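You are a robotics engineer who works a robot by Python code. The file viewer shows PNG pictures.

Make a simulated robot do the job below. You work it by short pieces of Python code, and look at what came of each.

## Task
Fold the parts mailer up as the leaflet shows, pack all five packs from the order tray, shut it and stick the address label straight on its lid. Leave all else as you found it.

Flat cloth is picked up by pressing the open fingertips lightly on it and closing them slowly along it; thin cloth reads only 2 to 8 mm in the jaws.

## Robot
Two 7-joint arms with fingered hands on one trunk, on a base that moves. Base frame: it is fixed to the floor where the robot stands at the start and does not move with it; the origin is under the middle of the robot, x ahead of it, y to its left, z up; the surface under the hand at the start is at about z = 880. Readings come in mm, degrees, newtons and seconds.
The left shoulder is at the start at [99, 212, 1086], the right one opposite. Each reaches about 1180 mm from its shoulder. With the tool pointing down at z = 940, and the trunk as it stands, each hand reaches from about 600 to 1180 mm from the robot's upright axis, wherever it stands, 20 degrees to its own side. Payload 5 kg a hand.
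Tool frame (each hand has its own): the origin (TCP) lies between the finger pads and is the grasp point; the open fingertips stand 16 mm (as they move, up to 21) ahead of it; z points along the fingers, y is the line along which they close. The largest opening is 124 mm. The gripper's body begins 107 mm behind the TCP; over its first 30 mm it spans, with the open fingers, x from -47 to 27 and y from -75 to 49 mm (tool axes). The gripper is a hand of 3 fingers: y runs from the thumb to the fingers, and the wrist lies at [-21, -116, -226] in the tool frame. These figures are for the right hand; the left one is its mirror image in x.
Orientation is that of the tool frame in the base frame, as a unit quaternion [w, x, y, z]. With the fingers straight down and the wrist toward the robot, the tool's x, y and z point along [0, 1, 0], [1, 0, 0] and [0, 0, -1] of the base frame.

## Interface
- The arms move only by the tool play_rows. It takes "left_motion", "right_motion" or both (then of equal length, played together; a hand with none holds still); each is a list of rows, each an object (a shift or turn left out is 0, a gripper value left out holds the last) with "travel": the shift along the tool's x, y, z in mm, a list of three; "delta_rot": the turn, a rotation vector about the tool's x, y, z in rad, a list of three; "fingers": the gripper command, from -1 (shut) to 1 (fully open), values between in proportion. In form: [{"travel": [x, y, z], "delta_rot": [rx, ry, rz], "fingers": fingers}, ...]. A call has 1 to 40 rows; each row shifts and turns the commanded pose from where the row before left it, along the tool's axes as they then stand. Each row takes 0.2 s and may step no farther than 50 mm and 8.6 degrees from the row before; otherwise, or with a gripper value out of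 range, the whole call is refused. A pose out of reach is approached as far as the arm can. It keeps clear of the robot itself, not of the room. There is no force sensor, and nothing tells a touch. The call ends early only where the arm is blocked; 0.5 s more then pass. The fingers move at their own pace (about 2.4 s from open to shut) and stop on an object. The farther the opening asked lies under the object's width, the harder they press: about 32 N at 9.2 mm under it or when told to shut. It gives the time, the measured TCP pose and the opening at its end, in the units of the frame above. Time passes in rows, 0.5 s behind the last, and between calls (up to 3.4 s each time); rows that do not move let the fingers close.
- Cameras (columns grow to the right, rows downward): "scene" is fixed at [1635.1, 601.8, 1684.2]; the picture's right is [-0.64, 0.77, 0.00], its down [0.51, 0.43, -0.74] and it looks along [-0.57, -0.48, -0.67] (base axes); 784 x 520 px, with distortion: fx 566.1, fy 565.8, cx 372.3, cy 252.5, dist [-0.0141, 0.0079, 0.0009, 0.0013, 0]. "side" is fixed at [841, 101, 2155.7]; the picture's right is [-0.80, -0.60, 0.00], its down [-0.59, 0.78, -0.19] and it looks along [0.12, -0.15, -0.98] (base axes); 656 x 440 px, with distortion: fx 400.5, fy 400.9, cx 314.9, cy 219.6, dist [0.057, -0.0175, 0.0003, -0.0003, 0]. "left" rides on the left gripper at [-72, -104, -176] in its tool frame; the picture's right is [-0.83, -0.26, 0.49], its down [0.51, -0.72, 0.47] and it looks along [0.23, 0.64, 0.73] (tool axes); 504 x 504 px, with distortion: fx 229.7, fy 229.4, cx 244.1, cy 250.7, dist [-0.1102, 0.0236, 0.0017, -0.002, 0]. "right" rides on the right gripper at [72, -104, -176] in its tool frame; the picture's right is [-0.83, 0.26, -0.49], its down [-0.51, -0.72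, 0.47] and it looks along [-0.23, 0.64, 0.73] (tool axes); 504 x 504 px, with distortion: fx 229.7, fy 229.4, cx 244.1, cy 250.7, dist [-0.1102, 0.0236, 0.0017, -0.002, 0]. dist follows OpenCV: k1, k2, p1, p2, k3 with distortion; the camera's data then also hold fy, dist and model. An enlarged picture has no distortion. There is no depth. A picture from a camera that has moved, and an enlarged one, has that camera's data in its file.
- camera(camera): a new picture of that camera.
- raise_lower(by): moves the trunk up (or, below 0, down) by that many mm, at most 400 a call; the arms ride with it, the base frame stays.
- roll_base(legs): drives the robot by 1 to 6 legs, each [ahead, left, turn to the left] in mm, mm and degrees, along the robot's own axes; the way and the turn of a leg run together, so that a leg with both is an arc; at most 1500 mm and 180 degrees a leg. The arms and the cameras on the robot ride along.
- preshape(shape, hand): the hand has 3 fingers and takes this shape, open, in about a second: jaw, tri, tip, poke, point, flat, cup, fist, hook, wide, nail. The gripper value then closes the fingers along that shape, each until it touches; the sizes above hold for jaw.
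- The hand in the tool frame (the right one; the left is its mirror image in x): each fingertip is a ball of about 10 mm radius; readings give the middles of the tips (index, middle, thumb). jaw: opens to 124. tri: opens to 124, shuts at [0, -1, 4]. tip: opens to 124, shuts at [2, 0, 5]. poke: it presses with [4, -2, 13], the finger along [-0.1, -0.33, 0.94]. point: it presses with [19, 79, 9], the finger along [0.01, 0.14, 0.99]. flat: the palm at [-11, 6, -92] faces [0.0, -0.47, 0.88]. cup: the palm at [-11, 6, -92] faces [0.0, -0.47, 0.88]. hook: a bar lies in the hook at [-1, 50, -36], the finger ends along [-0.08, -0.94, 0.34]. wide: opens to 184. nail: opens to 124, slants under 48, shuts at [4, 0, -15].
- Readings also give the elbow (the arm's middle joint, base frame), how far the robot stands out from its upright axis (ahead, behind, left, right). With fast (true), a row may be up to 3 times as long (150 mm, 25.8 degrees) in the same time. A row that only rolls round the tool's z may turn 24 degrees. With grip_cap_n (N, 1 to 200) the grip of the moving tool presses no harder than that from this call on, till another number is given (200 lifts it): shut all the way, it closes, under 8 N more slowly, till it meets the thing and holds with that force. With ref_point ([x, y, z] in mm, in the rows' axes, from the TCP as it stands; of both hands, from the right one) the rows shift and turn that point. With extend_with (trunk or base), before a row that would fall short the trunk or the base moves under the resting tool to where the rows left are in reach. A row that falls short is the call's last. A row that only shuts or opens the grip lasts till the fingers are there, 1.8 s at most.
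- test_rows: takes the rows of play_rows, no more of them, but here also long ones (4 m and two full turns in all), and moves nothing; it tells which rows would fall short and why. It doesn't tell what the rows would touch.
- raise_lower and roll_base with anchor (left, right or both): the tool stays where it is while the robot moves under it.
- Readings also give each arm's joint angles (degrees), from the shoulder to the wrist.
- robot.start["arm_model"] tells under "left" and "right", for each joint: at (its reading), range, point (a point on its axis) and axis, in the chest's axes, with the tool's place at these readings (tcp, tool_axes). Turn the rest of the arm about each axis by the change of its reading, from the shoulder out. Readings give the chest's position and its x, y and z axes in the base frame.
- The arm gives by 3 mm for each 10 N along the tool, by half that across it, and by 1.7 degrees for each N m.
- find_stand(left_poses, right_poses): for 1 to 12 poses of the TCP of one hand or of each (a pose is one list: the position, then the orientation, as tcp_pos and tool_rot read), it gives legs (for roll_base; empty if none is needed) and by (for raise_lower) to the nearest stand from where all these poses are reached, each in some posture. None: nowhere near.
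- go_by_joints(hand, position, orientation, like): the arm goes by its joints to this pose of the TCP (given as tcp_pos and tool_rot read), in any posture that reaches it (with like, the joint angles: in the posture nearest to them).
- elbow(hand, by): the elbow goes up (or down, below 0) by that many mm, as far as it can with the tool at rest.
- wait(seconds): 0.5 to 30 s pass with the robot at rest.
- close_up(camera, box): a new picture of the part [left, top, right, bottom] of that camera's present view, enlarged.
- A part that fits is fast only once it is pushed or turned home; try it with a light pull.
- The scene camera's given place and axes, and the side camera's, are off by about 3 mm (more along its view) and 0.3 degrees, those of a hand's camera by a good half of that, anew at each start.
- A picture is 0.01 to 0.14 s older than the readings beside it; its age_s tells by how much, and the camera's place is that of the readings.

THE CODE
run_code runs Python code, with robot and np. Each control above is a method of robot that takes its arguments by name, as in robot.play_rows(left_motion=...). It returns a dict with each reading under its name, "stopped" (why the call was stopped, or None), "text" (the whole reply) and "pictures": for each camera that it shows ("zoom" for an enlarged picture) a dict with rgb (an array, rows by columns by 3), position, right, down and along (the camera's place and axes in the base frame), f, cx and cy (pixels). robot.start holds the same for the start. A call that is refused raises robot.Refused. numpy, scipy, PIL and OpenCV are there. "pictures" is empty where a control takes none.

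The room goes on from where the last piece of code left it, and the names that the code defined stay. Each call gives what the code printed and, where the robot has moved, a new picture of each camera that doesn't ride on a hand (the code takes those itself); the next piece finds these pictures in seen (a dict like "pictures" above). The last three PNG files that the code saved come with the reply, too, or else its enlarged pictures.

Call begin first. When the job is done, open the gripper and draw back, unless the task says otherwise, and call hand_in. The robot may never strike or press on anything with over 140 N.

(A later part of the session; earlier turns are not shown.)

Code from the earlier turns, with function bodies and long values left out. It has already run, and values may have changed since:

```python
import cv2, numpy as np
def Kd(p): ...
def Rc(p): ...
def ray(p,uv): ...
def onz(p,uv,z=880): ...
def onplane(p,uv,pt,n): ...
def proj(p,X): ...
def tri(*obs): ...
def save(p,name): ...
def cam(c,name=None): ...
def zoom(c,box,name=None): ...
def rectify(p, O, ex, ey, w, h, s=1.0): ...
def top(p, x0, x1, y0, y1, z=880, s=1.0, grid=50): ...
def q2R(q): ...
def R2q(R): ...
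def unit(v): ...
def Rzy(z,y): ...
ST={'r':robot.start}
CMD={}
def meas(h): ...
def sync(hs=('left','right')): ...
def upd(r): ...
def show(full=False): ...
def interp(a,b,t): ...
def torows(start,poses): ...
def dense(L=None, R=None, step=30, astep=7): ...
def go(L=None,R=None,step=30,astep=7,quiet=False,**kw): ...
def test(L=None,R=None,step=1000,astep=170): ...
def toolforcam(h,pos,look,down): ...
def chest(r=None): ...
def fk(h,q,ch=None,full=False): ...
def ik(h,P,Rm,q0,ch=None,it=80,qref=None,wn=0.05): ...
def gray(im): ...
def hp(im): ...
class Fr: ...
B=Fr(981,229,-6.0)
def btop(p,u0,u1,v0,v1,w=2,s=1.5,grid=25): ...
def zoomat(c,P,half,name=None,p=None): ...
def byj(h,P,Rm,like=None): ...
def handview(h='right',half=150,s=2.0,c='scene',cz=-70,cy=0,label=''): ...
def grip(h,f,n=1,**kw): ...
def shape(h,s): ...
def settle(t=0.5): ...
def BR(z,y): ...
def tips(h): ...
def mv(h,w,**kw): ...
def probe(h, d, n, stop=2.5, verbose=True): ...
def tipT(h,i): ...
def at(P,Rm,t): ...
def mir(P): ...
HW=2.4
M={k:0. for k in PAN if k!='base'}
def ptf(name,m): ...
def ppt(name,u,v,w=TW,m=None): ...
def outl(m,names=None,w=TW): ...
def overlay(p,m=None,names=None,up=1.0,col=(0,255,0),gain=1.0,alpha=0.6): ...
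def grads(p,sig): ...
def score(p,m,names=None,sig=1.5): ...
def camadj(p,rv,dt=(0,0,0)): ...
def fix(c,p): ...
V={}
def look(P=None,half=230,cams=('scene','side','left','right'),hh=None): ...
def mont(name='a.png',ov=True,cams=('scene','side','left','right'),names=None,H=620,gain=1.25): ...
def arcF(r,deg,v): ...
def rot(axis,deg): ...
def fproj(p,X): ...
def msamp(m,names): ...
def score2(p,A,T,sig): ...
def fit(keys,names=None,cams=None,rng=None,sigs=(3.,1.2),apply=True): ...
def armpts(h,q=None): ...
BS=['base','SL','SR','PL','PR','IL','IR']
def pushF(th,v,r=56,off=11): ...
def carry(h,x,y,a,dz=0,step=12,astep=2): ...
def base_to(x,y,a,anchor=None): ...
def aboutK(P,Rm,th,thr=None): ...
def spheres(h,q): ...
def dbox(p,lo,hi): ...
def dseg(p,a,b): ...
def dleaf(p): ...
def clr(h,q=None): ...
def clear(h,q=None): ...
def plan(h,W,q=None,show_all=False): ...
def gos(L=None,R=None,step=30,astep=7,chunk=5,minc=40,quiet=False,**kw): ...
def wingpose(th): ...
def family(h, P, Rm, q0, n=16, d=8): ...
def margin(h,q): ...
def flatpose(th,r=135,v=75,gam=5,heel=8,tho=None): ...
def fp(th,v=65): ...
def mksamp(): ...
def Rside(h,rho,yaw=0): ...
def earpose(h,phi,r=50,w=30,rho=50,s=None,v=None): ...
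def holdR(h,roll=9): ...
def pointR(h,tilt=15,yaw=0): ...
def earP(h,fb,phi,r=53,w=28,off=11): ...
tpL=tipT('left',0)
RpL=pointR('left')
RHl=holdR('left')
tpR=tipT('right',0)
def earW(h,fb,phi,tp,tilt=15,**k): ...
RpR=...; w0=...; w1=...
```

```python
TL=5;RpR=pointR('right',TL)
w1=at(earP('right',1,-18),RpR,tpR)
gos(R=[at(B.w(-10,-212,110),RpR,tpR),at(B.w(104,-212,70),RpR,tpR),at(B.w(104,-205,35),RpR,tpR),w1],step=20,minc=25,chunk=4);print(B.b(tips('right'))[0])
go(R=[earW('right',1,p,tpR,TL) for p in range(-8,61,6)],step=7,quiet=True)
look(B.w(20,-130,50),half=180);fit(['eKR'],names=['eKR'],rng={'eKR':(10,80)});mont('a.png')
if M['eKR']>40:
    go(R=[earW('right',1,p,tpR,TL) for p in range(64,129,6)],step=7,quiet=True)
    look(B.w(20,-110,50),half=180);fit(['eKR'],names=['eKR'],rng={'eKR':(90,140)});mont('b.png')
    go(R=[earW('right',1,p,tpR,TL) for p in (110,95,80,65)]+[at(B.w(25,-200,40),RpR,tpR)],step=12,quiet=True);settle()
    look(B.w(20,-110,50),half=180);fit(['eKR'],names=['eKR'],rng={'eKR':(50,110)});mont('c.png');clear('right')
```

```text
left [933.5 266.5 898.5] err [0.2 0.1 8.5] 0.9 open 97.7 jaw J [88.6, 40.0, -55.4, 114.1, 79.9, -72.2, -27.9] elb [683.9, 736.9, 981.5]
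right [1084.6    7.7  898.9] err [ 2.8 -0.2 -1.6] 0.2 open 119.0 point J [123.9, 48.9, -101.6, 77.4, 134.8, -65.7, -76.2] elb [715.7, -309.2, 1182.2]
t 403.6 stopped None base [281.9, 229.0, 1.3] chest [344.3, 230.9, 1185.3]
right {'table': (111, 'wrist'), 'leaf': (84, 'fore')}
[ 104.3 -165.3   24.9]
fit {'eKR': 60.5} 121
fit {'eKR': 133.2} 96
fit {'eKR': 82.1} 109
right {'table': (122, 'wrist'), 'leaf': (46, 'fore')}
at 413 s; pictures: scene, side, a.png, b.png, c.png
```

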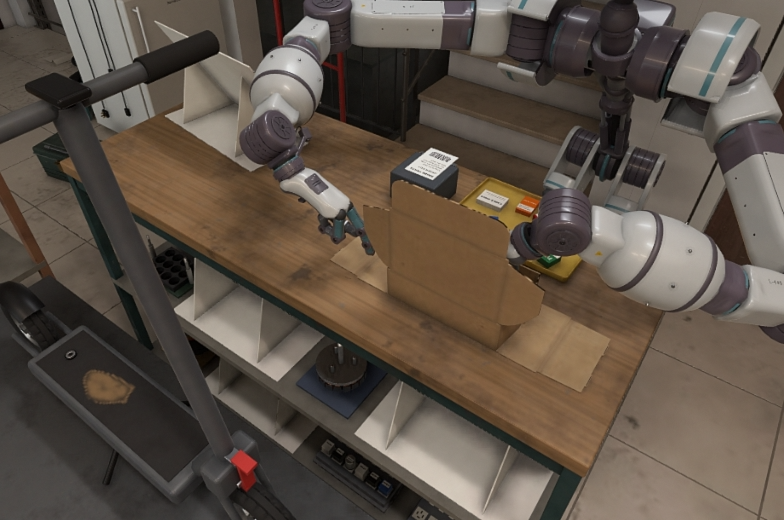

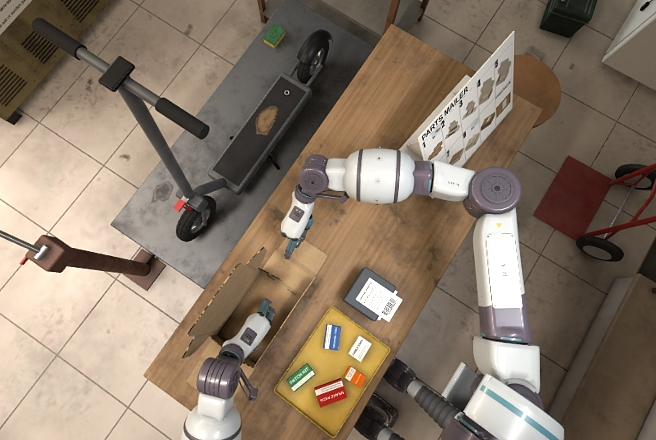

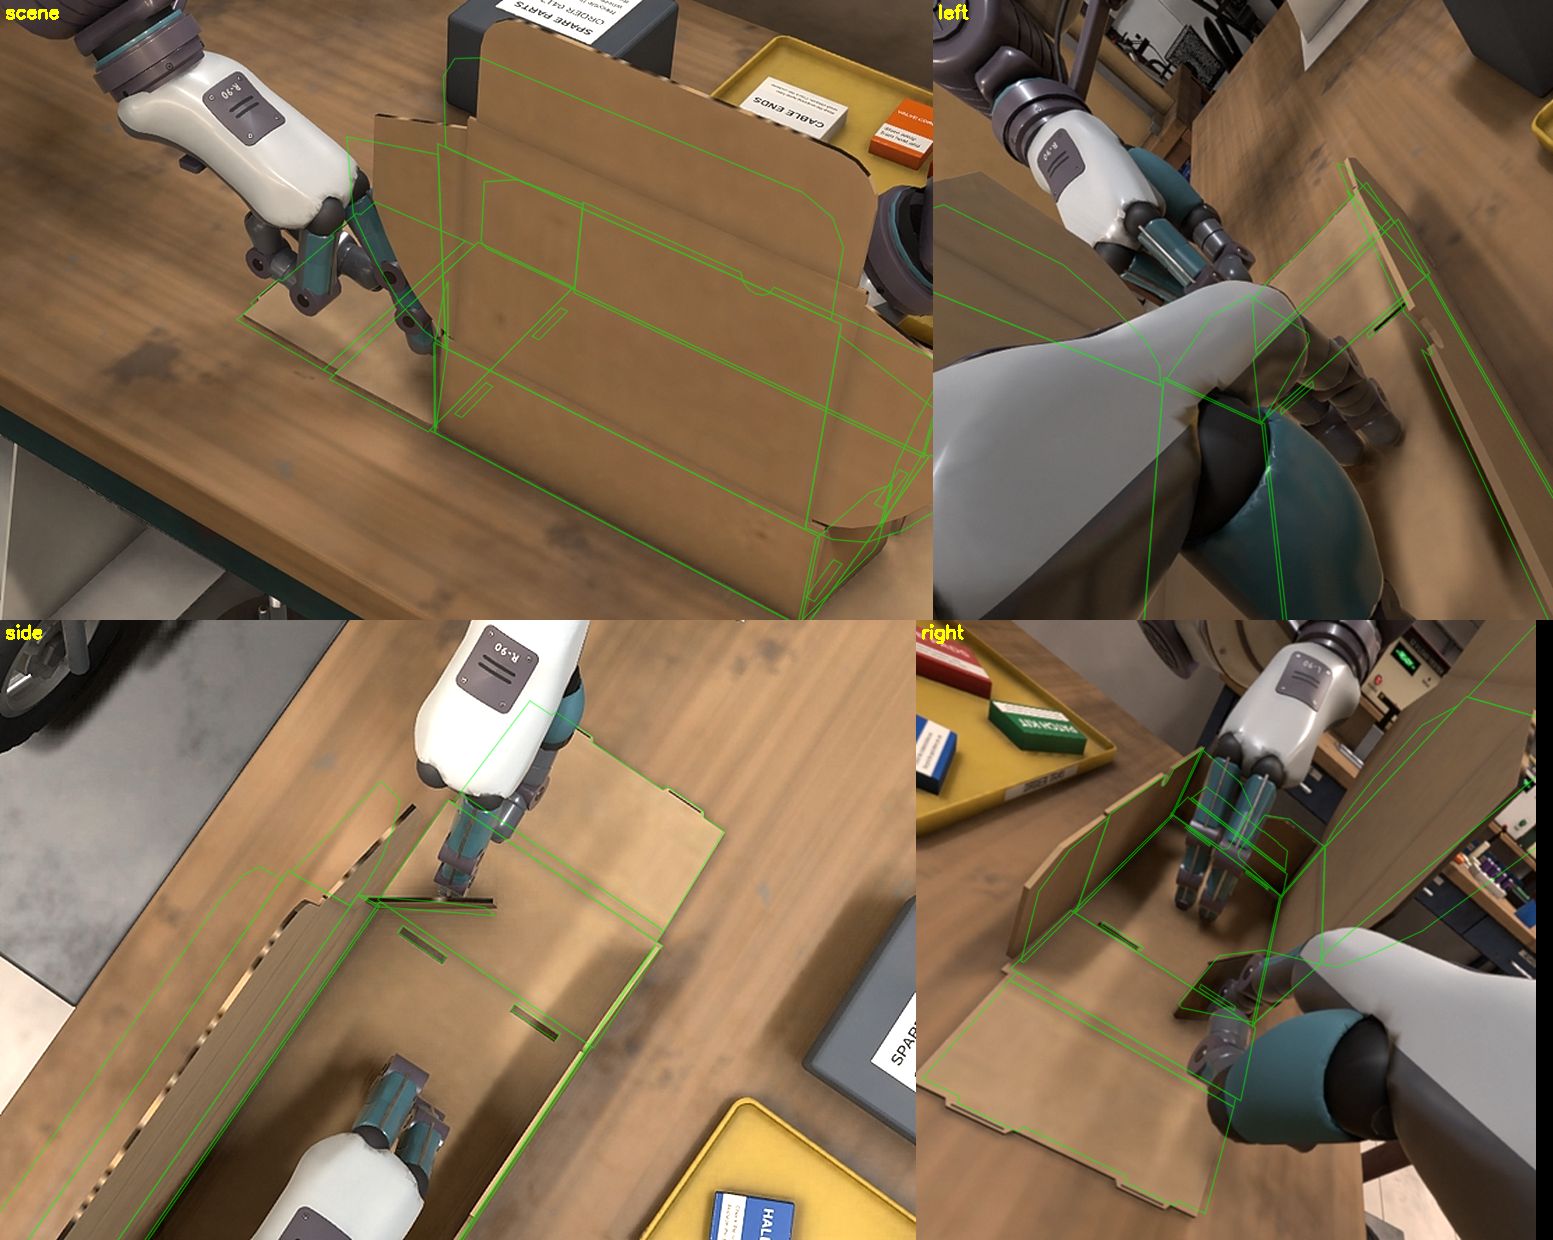

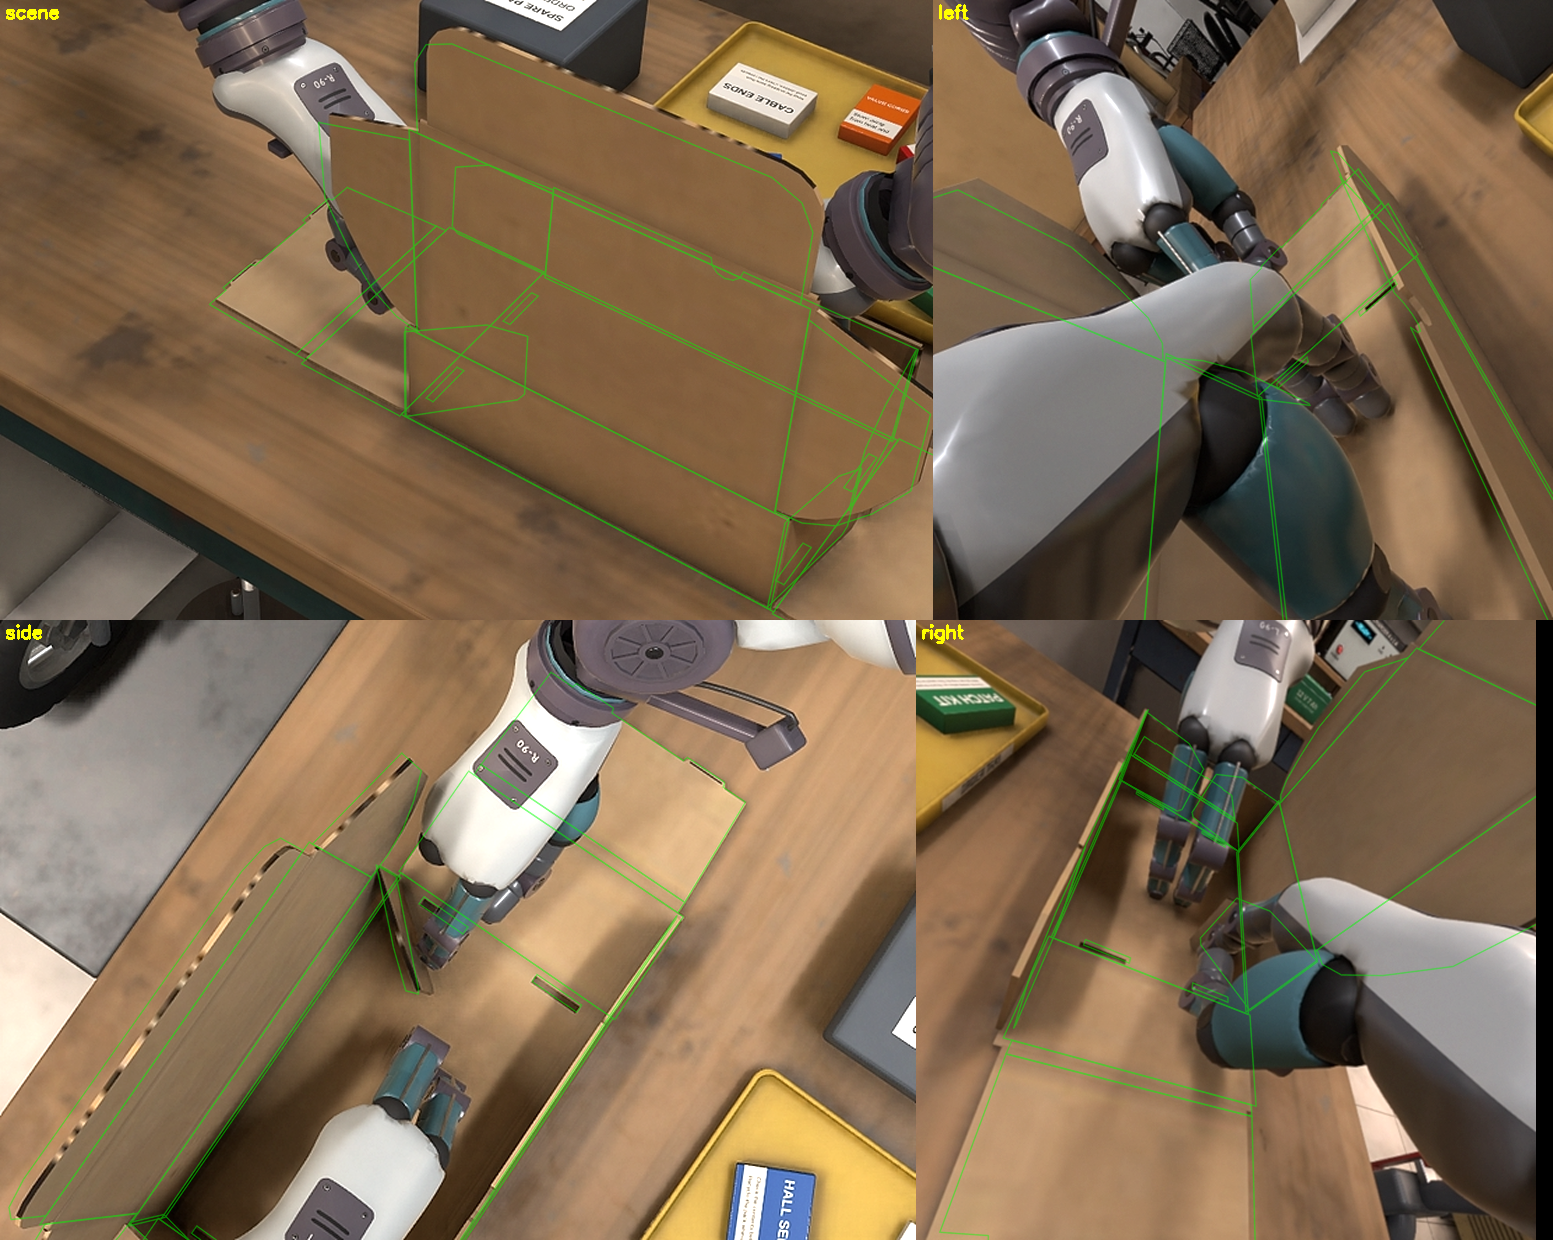

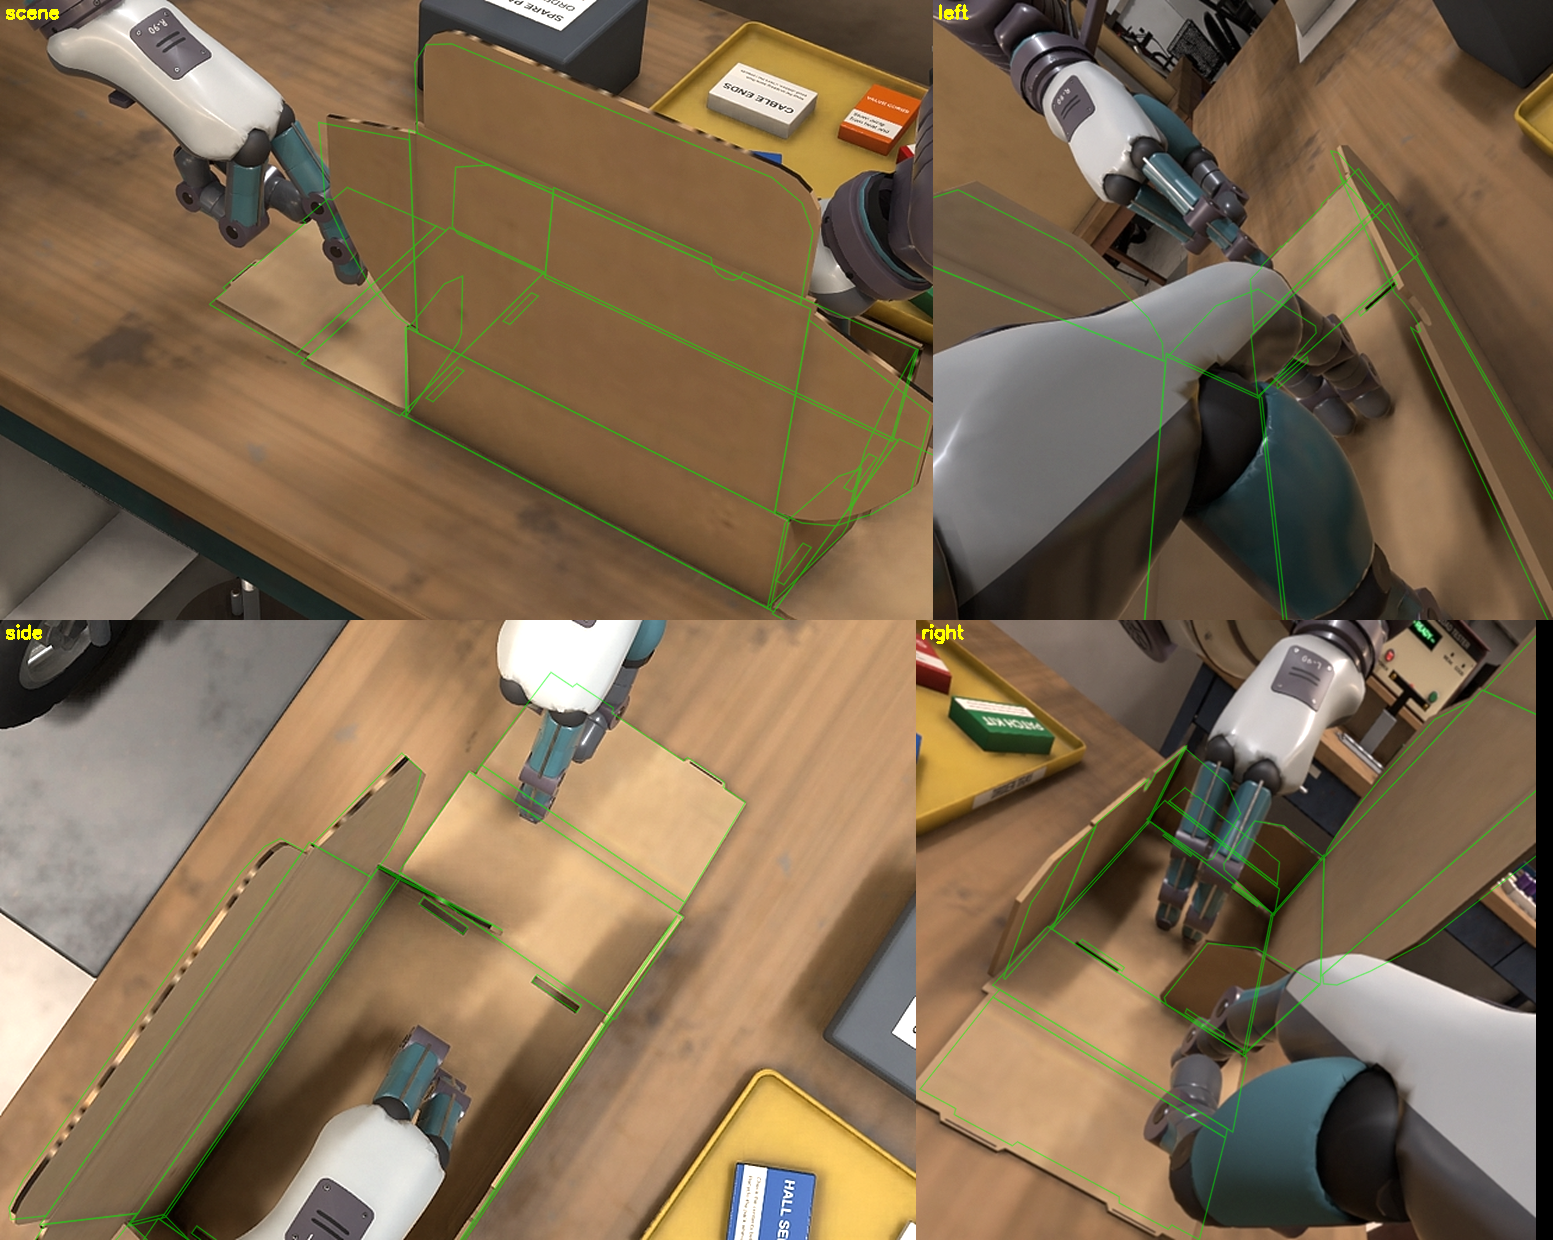

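```python
gos(R=[at(B.w(0,-210,35),RpR,tpR),at(B.w(-102,-208,32),RpR,tpR),earW('right',-1,-16,tpR,TL)],step=20,minc=25,chunk=4);print(B.b(tips('right'))[0])
go(R=[earW('right',-1,p,tpR,TL) for p in range(-8,61,6)],step=7,quiet=True)
look(B.w(-20,-130,50),half=180);fit(['eFR'],names=['eFR'],rng={'eFR':(10,80)});mont('a.png')
if M['eFR']>40:
    go(R=[earW('right',-1,p,tpR,TL) for p in range(64,125,6)],step=7,quiet=True)
    go(R=[earW('right',-1,p,tpR,TL) for p in (110,95,80,65)]+[at(B.w(-25,-190,50),RpR,tpR)],step=12,quiet=True)
    gos(R=[at(B.w(-25,-190,130),RpR,tpR)],minc=25,quiet=True)
    look(B.w(0,0,50),half=250)
    for k in ('eFR','eKR','eFL','eKL'): fit([k],names=[k],rng={k:(60,110)})
    fit(['K'],names=['K','lid','flap','wR','wL']);fit(['F'],names=['F']);mont('c.png');clear('right')
```

```text
left [933.5 266.5 898.4] err [0.2 0.1 8.4] 0.9 open 97.9 jaw J [88.5, 40.1, -55.6, 114.0, 79.9, -72.0, -28.0] elb [681.4, 735.6, 983.7]
right [879.6  -5.4 900.5] err [ 2.4 -0.4  0. ] 0.1 open 118.9 point J [126.7, 70.5, -104.1, 113.1, 125.3, -56.9, -63.6] elb [571.4, -412.4, 1182.3]
t 417.2 stopped None base [281.9, 229.0, 1.3] chest [344.1, 231.8, 1187.0]
right {'table': (112, 'wrist'), 'disp': (96, 'cam'), 'leaf': (79, 'fore')}
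[-101.2 -166.4   26.4]
fit {'eFR': 65.0} 118
fit {'eFR': 85.1} 142
fit {'eKR': 66.4} 105
fit {'eFL': 80.8} 131
fit {'eKL': 84.0} 154
fit {'K': 89.8} 1008
fit {'F': 88.2} 401
right {'leaf': (73, 'fore')}
at 427 s; pictures: scene, side, a.png, c.png
```

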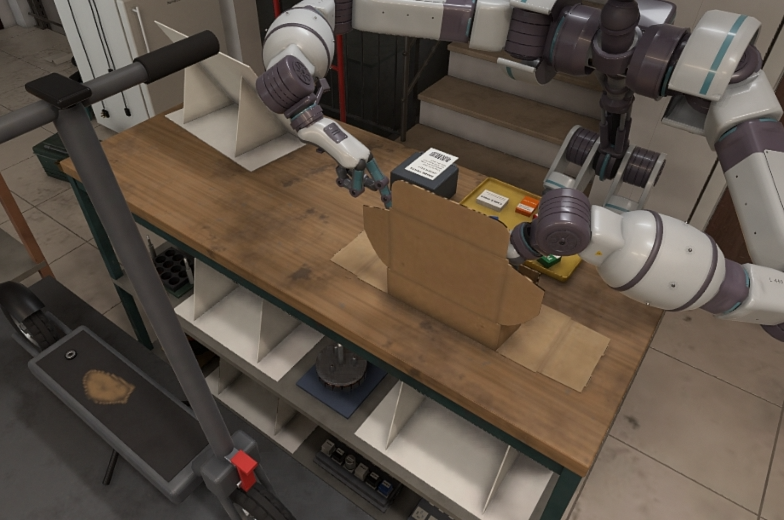

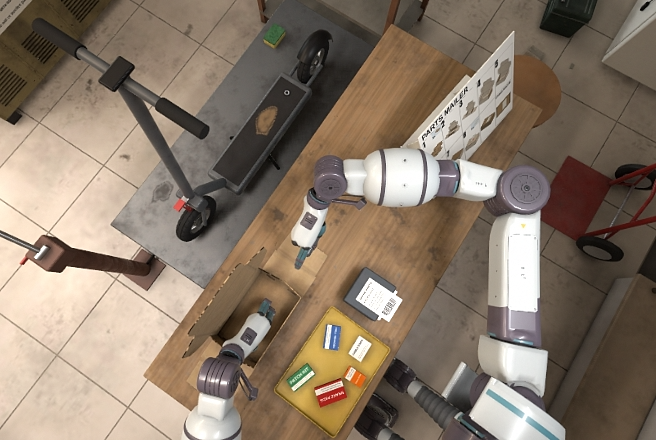

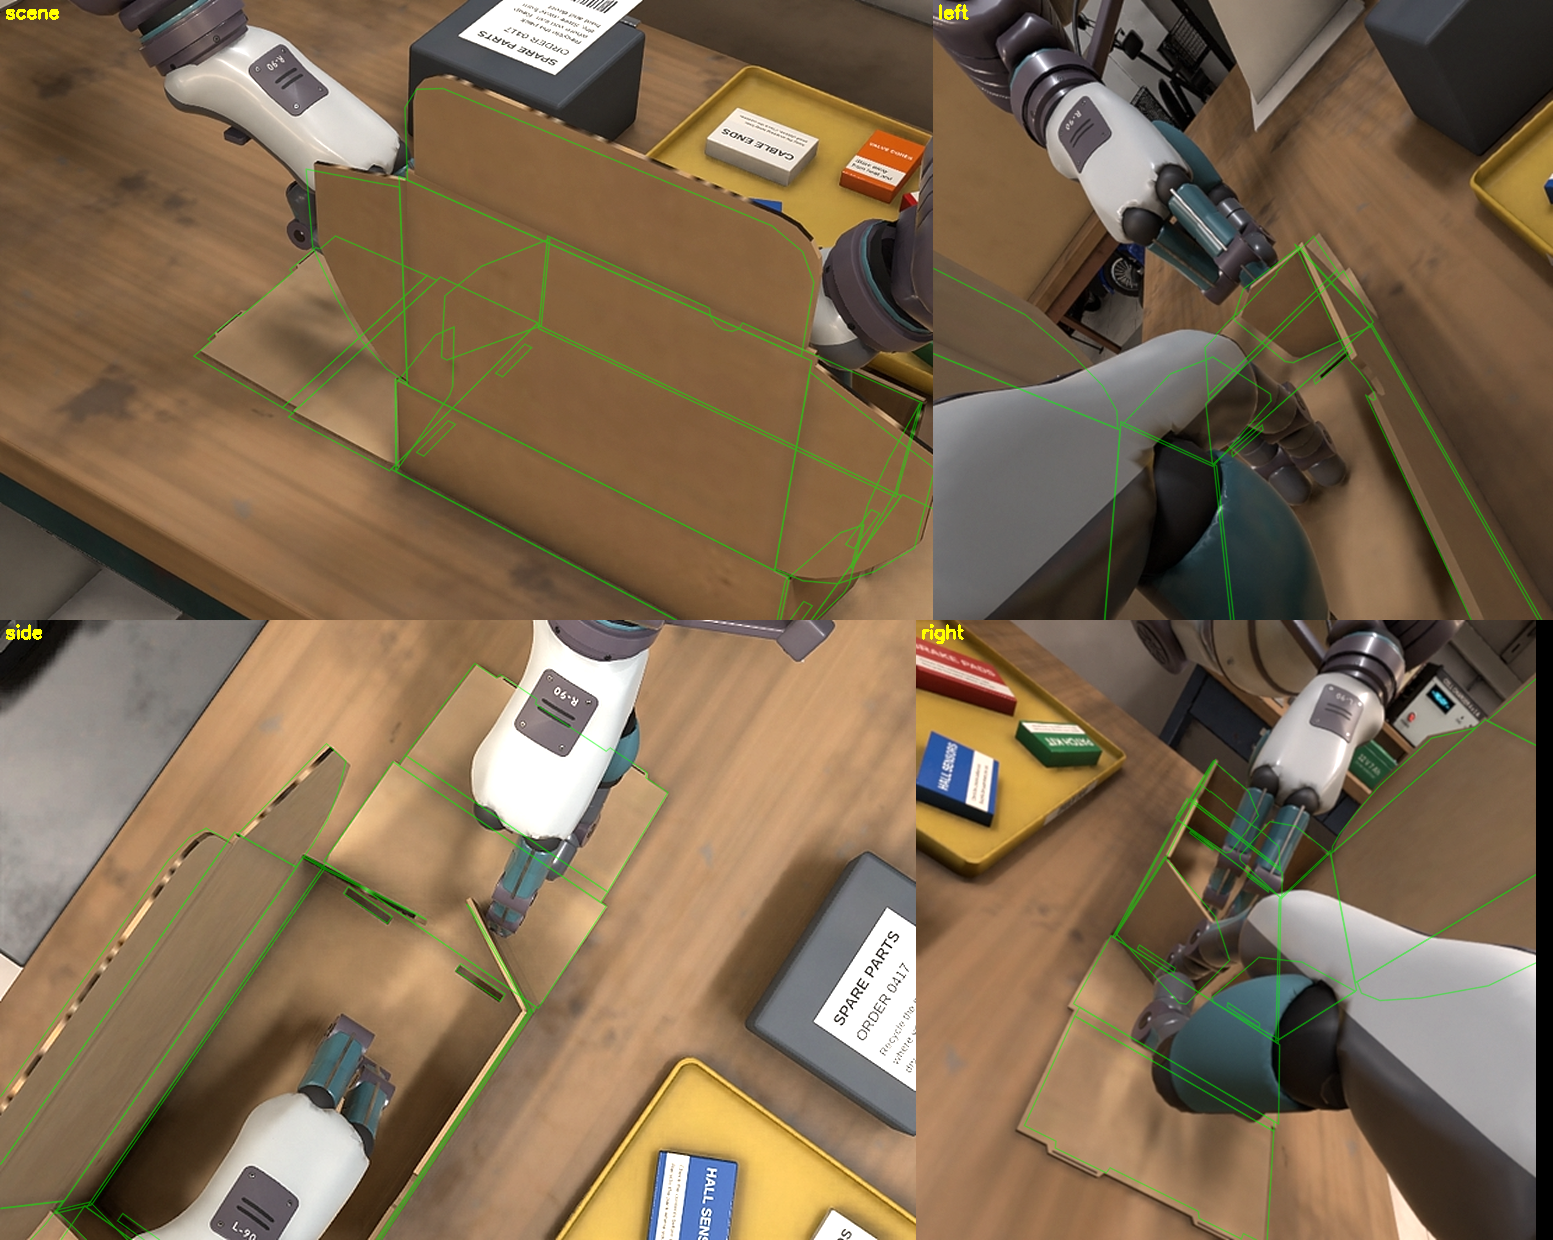

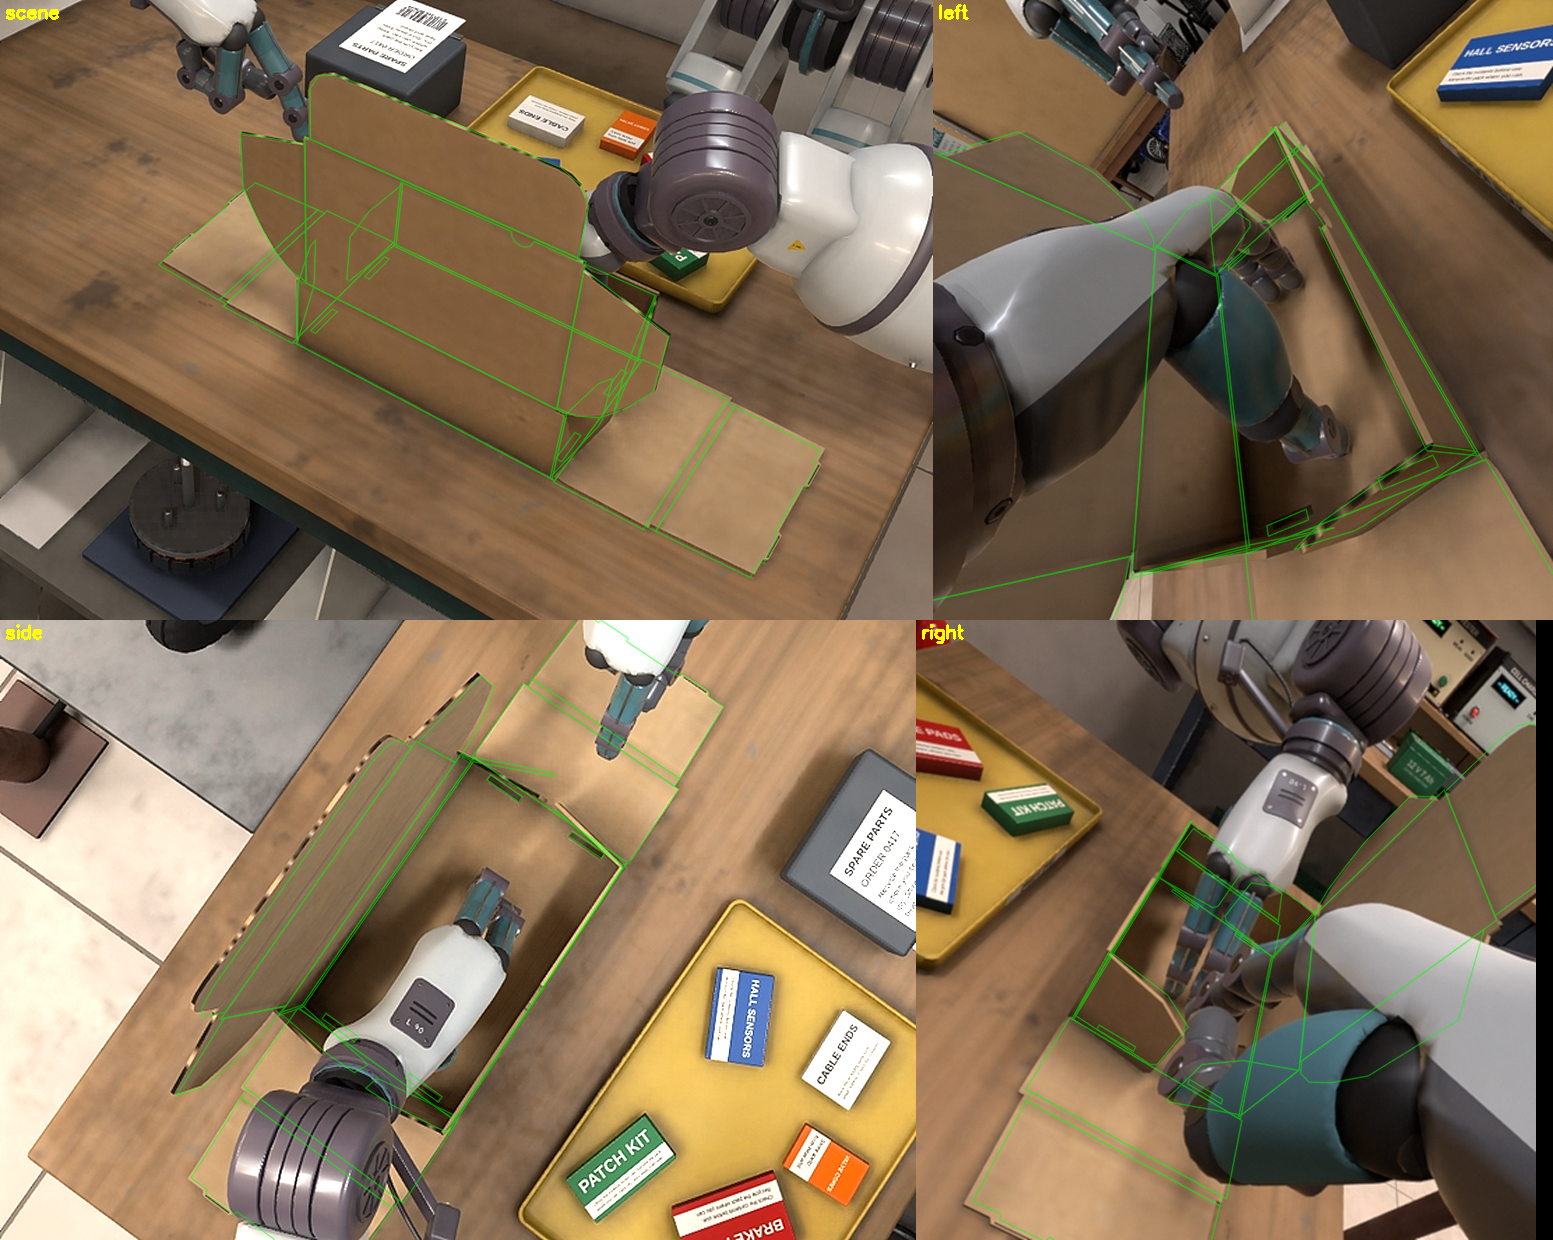

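```python
M['eKR']=84.
go(L=[(CMD['left'][0]+[0,0,25],None),(B.w(-25,30,135),None)],step=20,quiet=True)
gos(L=[(B.w(-30,330,150),None)],quiet=True)
shape('right','jaw');shape('left','nail')
RB=BR([0,0,-1],[1,0,0])
Pg=ppt('F',-76.5-52,-40,HW)
gos(R=[(B.w(-60,-170,150),BR([0,0,-1],[1,1,0]),-0.35),(Pg+[0,0,75],RB)],quiet=True,minc=25);gos(R=[(Pg,RB)],step=12,quiet=True)
grip('right',-1,grip_cap_n=15);settle()
carry('right',950,345,3.0)
grip('right',-0.3,grip_cap_n=200)
go(R=[(CMD['right'][0]+[0,0,85],None)],step=20,quiet=True)
base_to(272,320,3.0,'both')
look(B.w(0,0,60),half=280);fit(['x','y','a'],names=BS+['F'],rng={'x':(940,960),'a':(-1,7),'y':(335,355)});fit(['K'],names=['K','lid','flap','wR','wL'],rng={'K':(80,110)});mont()
print('table left edge',B.b(onz(V['scene'],proj(V['scene'],[950,577,881])[0],881)))
```

```text
left [ 899.   569.1 1031. ] err [ 1.5 -0.8  1. ] 0.2 open 116.6 nail J [85.2, 68.7, -36.8, 111.1, 108.8, -82.2, -52.5] elb [517.8, 884.7, 1095.0]
right [876.5 300.6 931.1] err [ 2.5 -0.4 -3.3] 0.1 open 0.0 jaw J [132.7, 27.0, -105.2, 127.8, 55.3, -83.2, 104.6] elb [806.6, -158.4, 1263.7]
t 447.4 stopped None base [281.9, 229.0, 1.3] chest [343.4, 230.5, 1192.6]
left [ 899.4  571.5 1029.1] err [0. 0. 0.] 0.0 open 116.6 nail J [90.0, 57.4, -40.9, 113.8, 101.3, -82.5, -41.8] elb [571.8, 941.6, 1065.3]
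right [ 876.2  302.8 1017.3] err [0. 0. 0.] 0.0 open 44.3 jaw J [139.2, 42.9, -100.5, 133.2, 63.6, -82.8, 93.2] elb [736.0, -166.1, 1293.2]
t 453.1 stopped None base [269.3, 320.9, 2.9] chest [333.9, 325.2, 1192.1]
fit {'x': 947.3, 'y': 346.4, 'a': 6.3} 1669
fit {'K': 87.5} 1057
table left edge [ 28.  228.9   1. ]
at 453 s; pictures: scene, side, a.png
```

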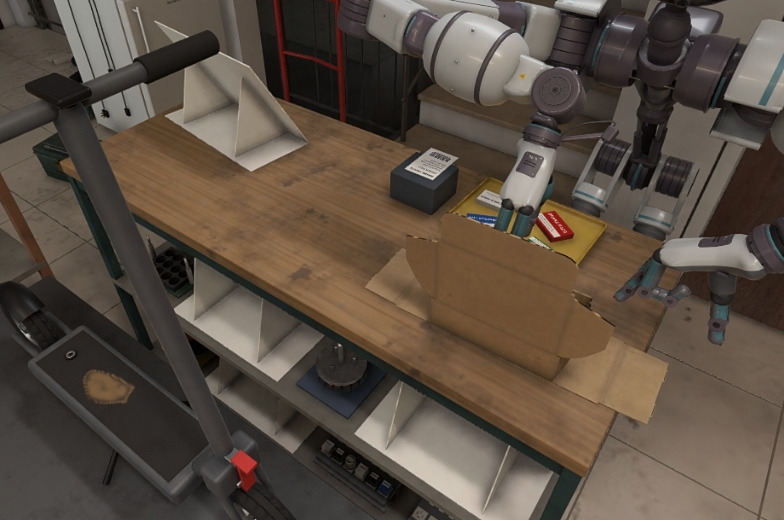

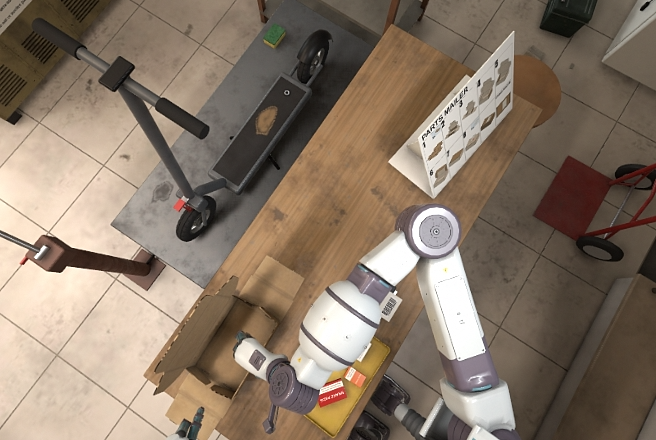

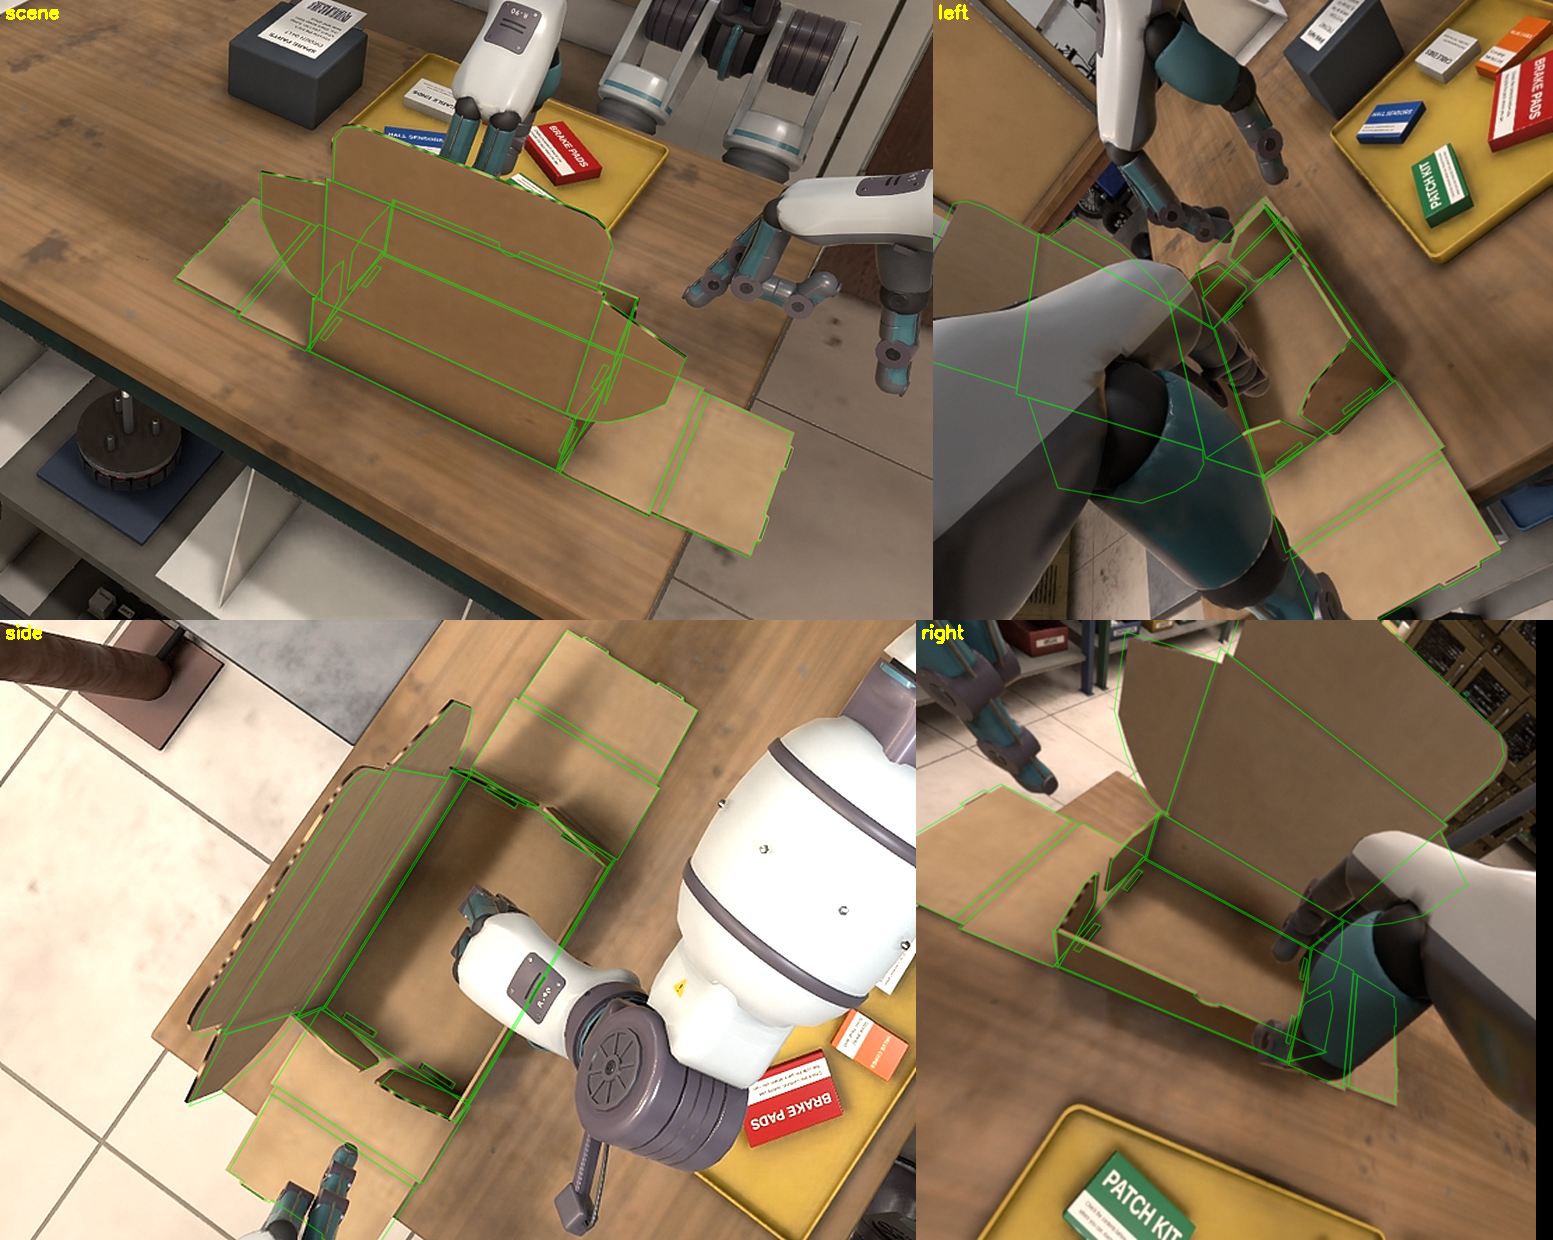

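```python
RHr=holdR('right',7)
gos(R=[(B.w(-35,-45,135),RHr,-0.15),(B.w(-8,-45,110),RHr),(B.w(-6,-45,30),RHr)],quiet=True,minc=25)
go(R=[(B.w(-6,-45,10),RHr)],step=4,quiet=True);print(B.b(tips('right')));clear('right')
grip('left',-0.28);settle();ttL=tipT('left',2);print(ST['r']['left_fingertips'])
RsL=pointR('left',28)
plan('left',[at(B.w(-8,290,80),RsL,ttL),at(B.w(-8,290,-13),RsL,ttL),at(B.w(-8,256,-13),RsL,ttL),at(B.w(-8,220,100),RsL,ttL),at(B.w(-8,110,135),RsL,ttL)])
gos(L=[at(B.w(-8,290,80),RsL,ttL),at(B.w(-8,290,20),RsL,ttL)],minc=25,quiet=True)
go(L=[at(B.w(-8,290,-13),RsL,ttL),at(B.w(-8,255,-13),RsL,ttL)],step=8);print(B.b(tips('left')));clear('left')
look(B.w(0,170,40),half=200);fit(['x','y','a'],names=BS+['F'],sigs=(1.5,));mont()
```

```text
[[-15.5 -11.6  15. ]
 [  8.5  -9.7  18. ]
 [ -7.2 -82.3  16.5]]
right {'table': (119, 'wrist'), 'disp': (118, 'fore'), 'tray': (149, 'cam')}
[[-2.6, 32.1, -14.8], [13.1, -4.1, -56.6], [-2.8, -33.3, -17.0]]
plan left err 0.0 endq [ 83.1  46.1 -41.2 107.8 111.1 -63.3 -41.5] elbow [612.2 880.  987.8] {'table': (90, 'wrist')}
left [918.2 560.  869.8] err [-0.  -2.1  2.2] 0.1 open 44.9 nail J [65.0, 54.9, -34.3, 100.1, 120.0, -66.7, -66.7] elb [505.3, 926.3, 958.9]
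right [943.8 303.3 900. ] err [-2.4  2.3 10. ] 0.9 open 50.5 jaw J [122.3, 47.3, -99.1, 108.3, 107.7, -47.6, -43.2] elb [731.2, -194.1, 1184.2]
t 472.0 stopped None base [269.3, 320.8, 2.9] chest [332.3, 324.5, 1194.3]
[[ -8.  194.1  18. ]
 [  7.6 245.8  37.8]
 [ -8.3 252.9 -10.9]]
left {'table': (89, 'wrist')}
fit {'x': 947.3, 'y': 346.6, 'a': 6.9} 1119
at 472 s; pictures: scene, side, a.png
```

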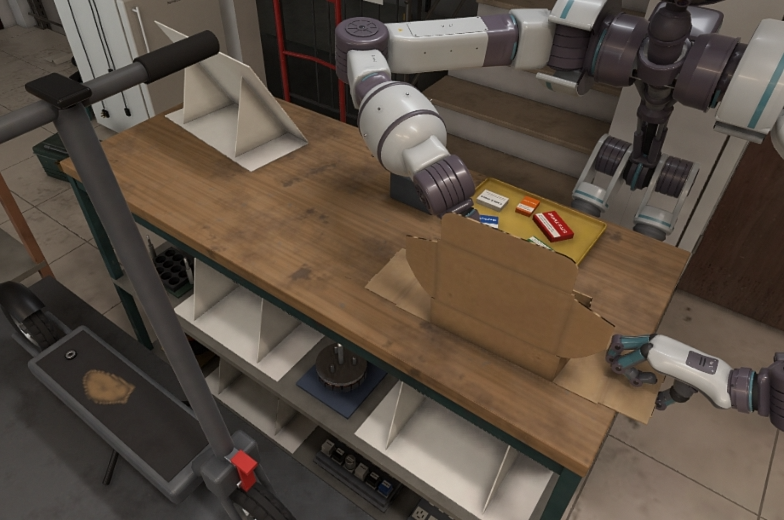

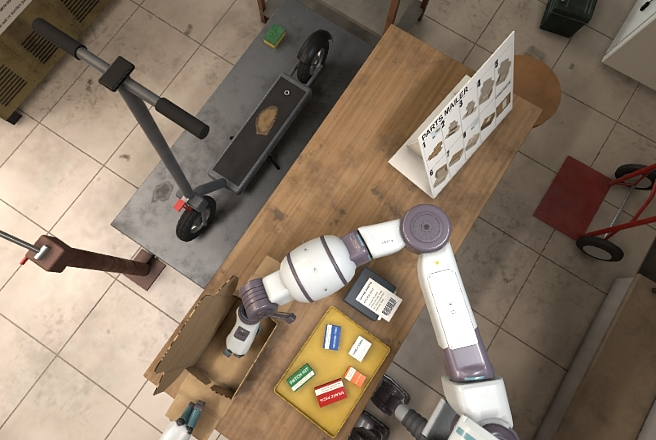

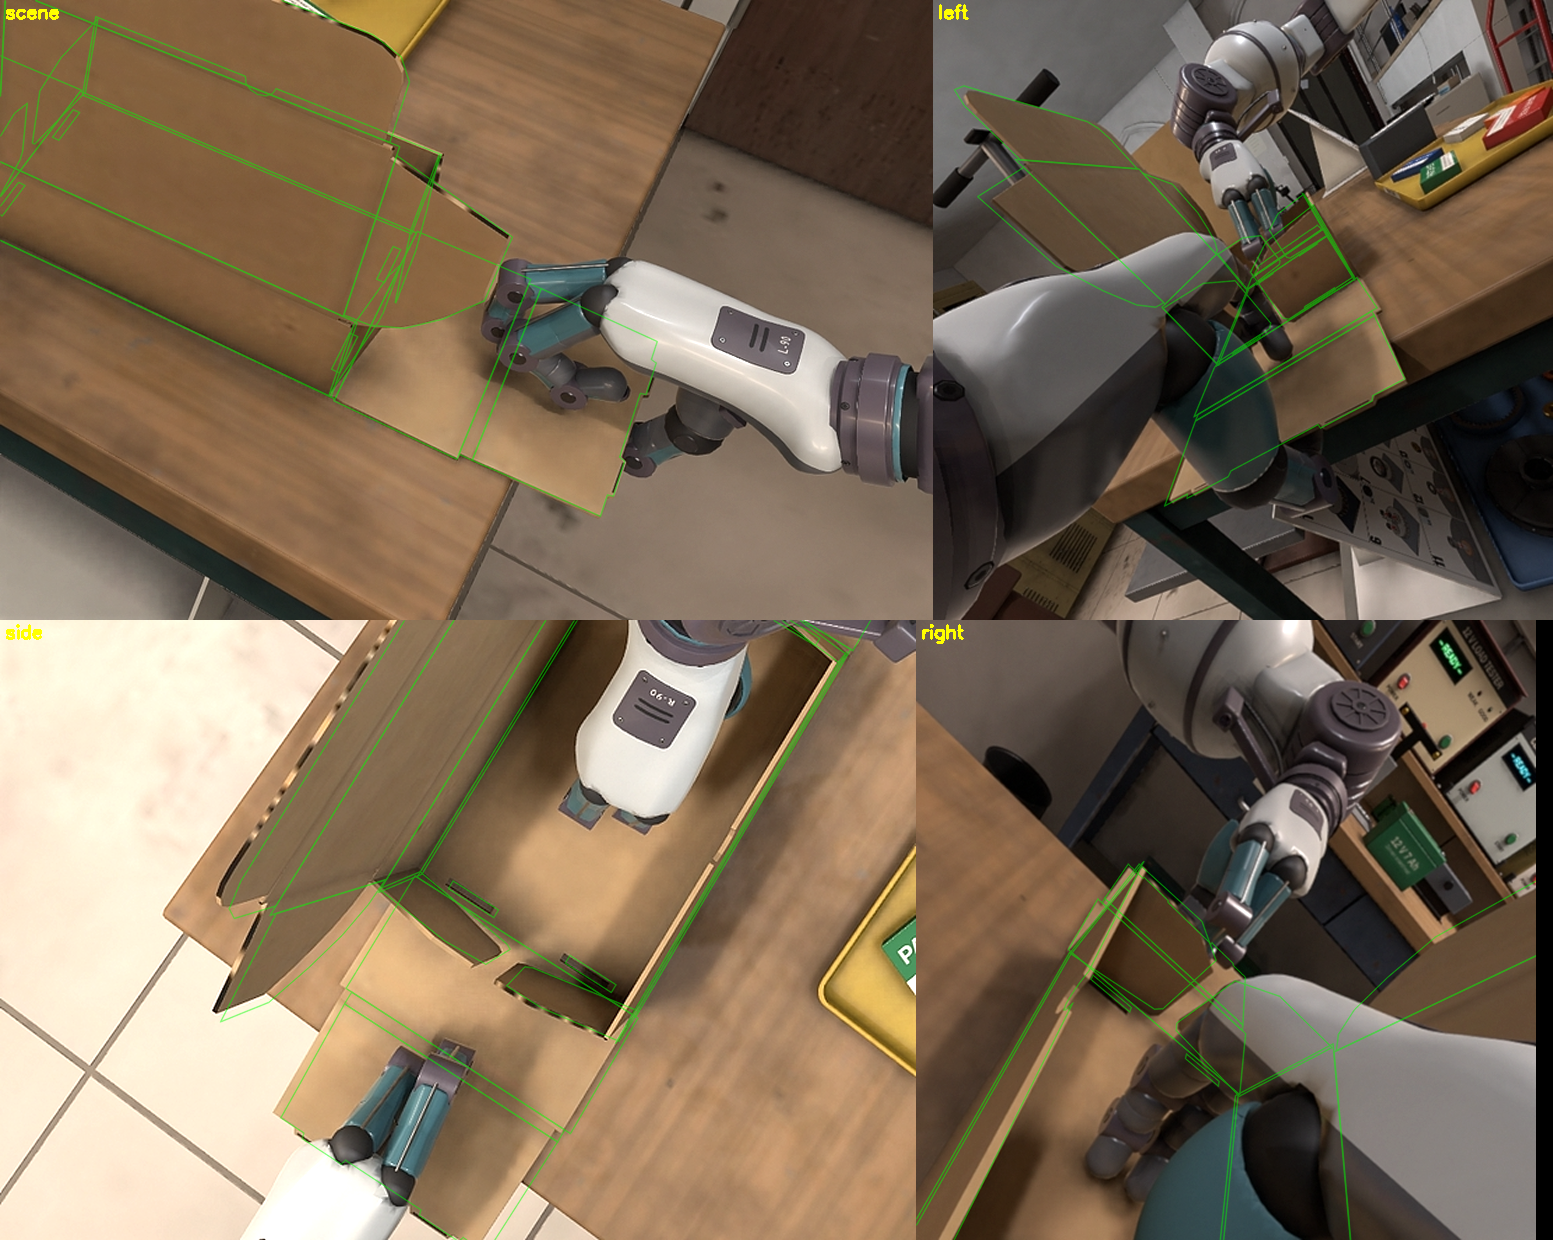

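```python
import inspect
print(M)
show()
```

```text
{'F': 88.17031250000004, 'K': 87.49375, 'lid': -2.5, 'flap': 0.0, 'eFL': 80.82500000000002, 'eKL': 84.01875000000001, 'wL': -1.4562499999999998, 'SL': -0.056249999999999994, 'PL': 0.0, 'IL': 0.0, 'eFR': 85.05624999999999, 'eKR': 84.0, 'wR': 4.4125000000000005, 'SR': 0.14999999999999997, 'PR': 0.0, 'IR': 0.0, 'x': 947.3144277789273, 'y': 346.57149593596637, 'a': 6.869046944997162, 'pitch': 0, 'roll': 0, 'dz': 0}
left [918.2 560.  869.8] err [-0.  -2.1  2.2] 0.1 open 44.9 nail J [65.0, 54.9, -34.3, 100.1, 120.0, -66.7, -66.7] elb [505.3, 926.3, 958.9]
right [943.8 303.3 900. ] err [-2.4  2.3 10. ] 0.9 open 50.5 jaw J [122.3, 47.3, -99.1, 108.3, 107.7, -47.6, -43.2] elb [731.2, -194.1, 1184.2]
t 472.0 stopped None base [269.3, 320.8, 2.9] chest [332.3, 324.5, 1194.3]
at 472 s; pictures: none, as the robot has not moved
```

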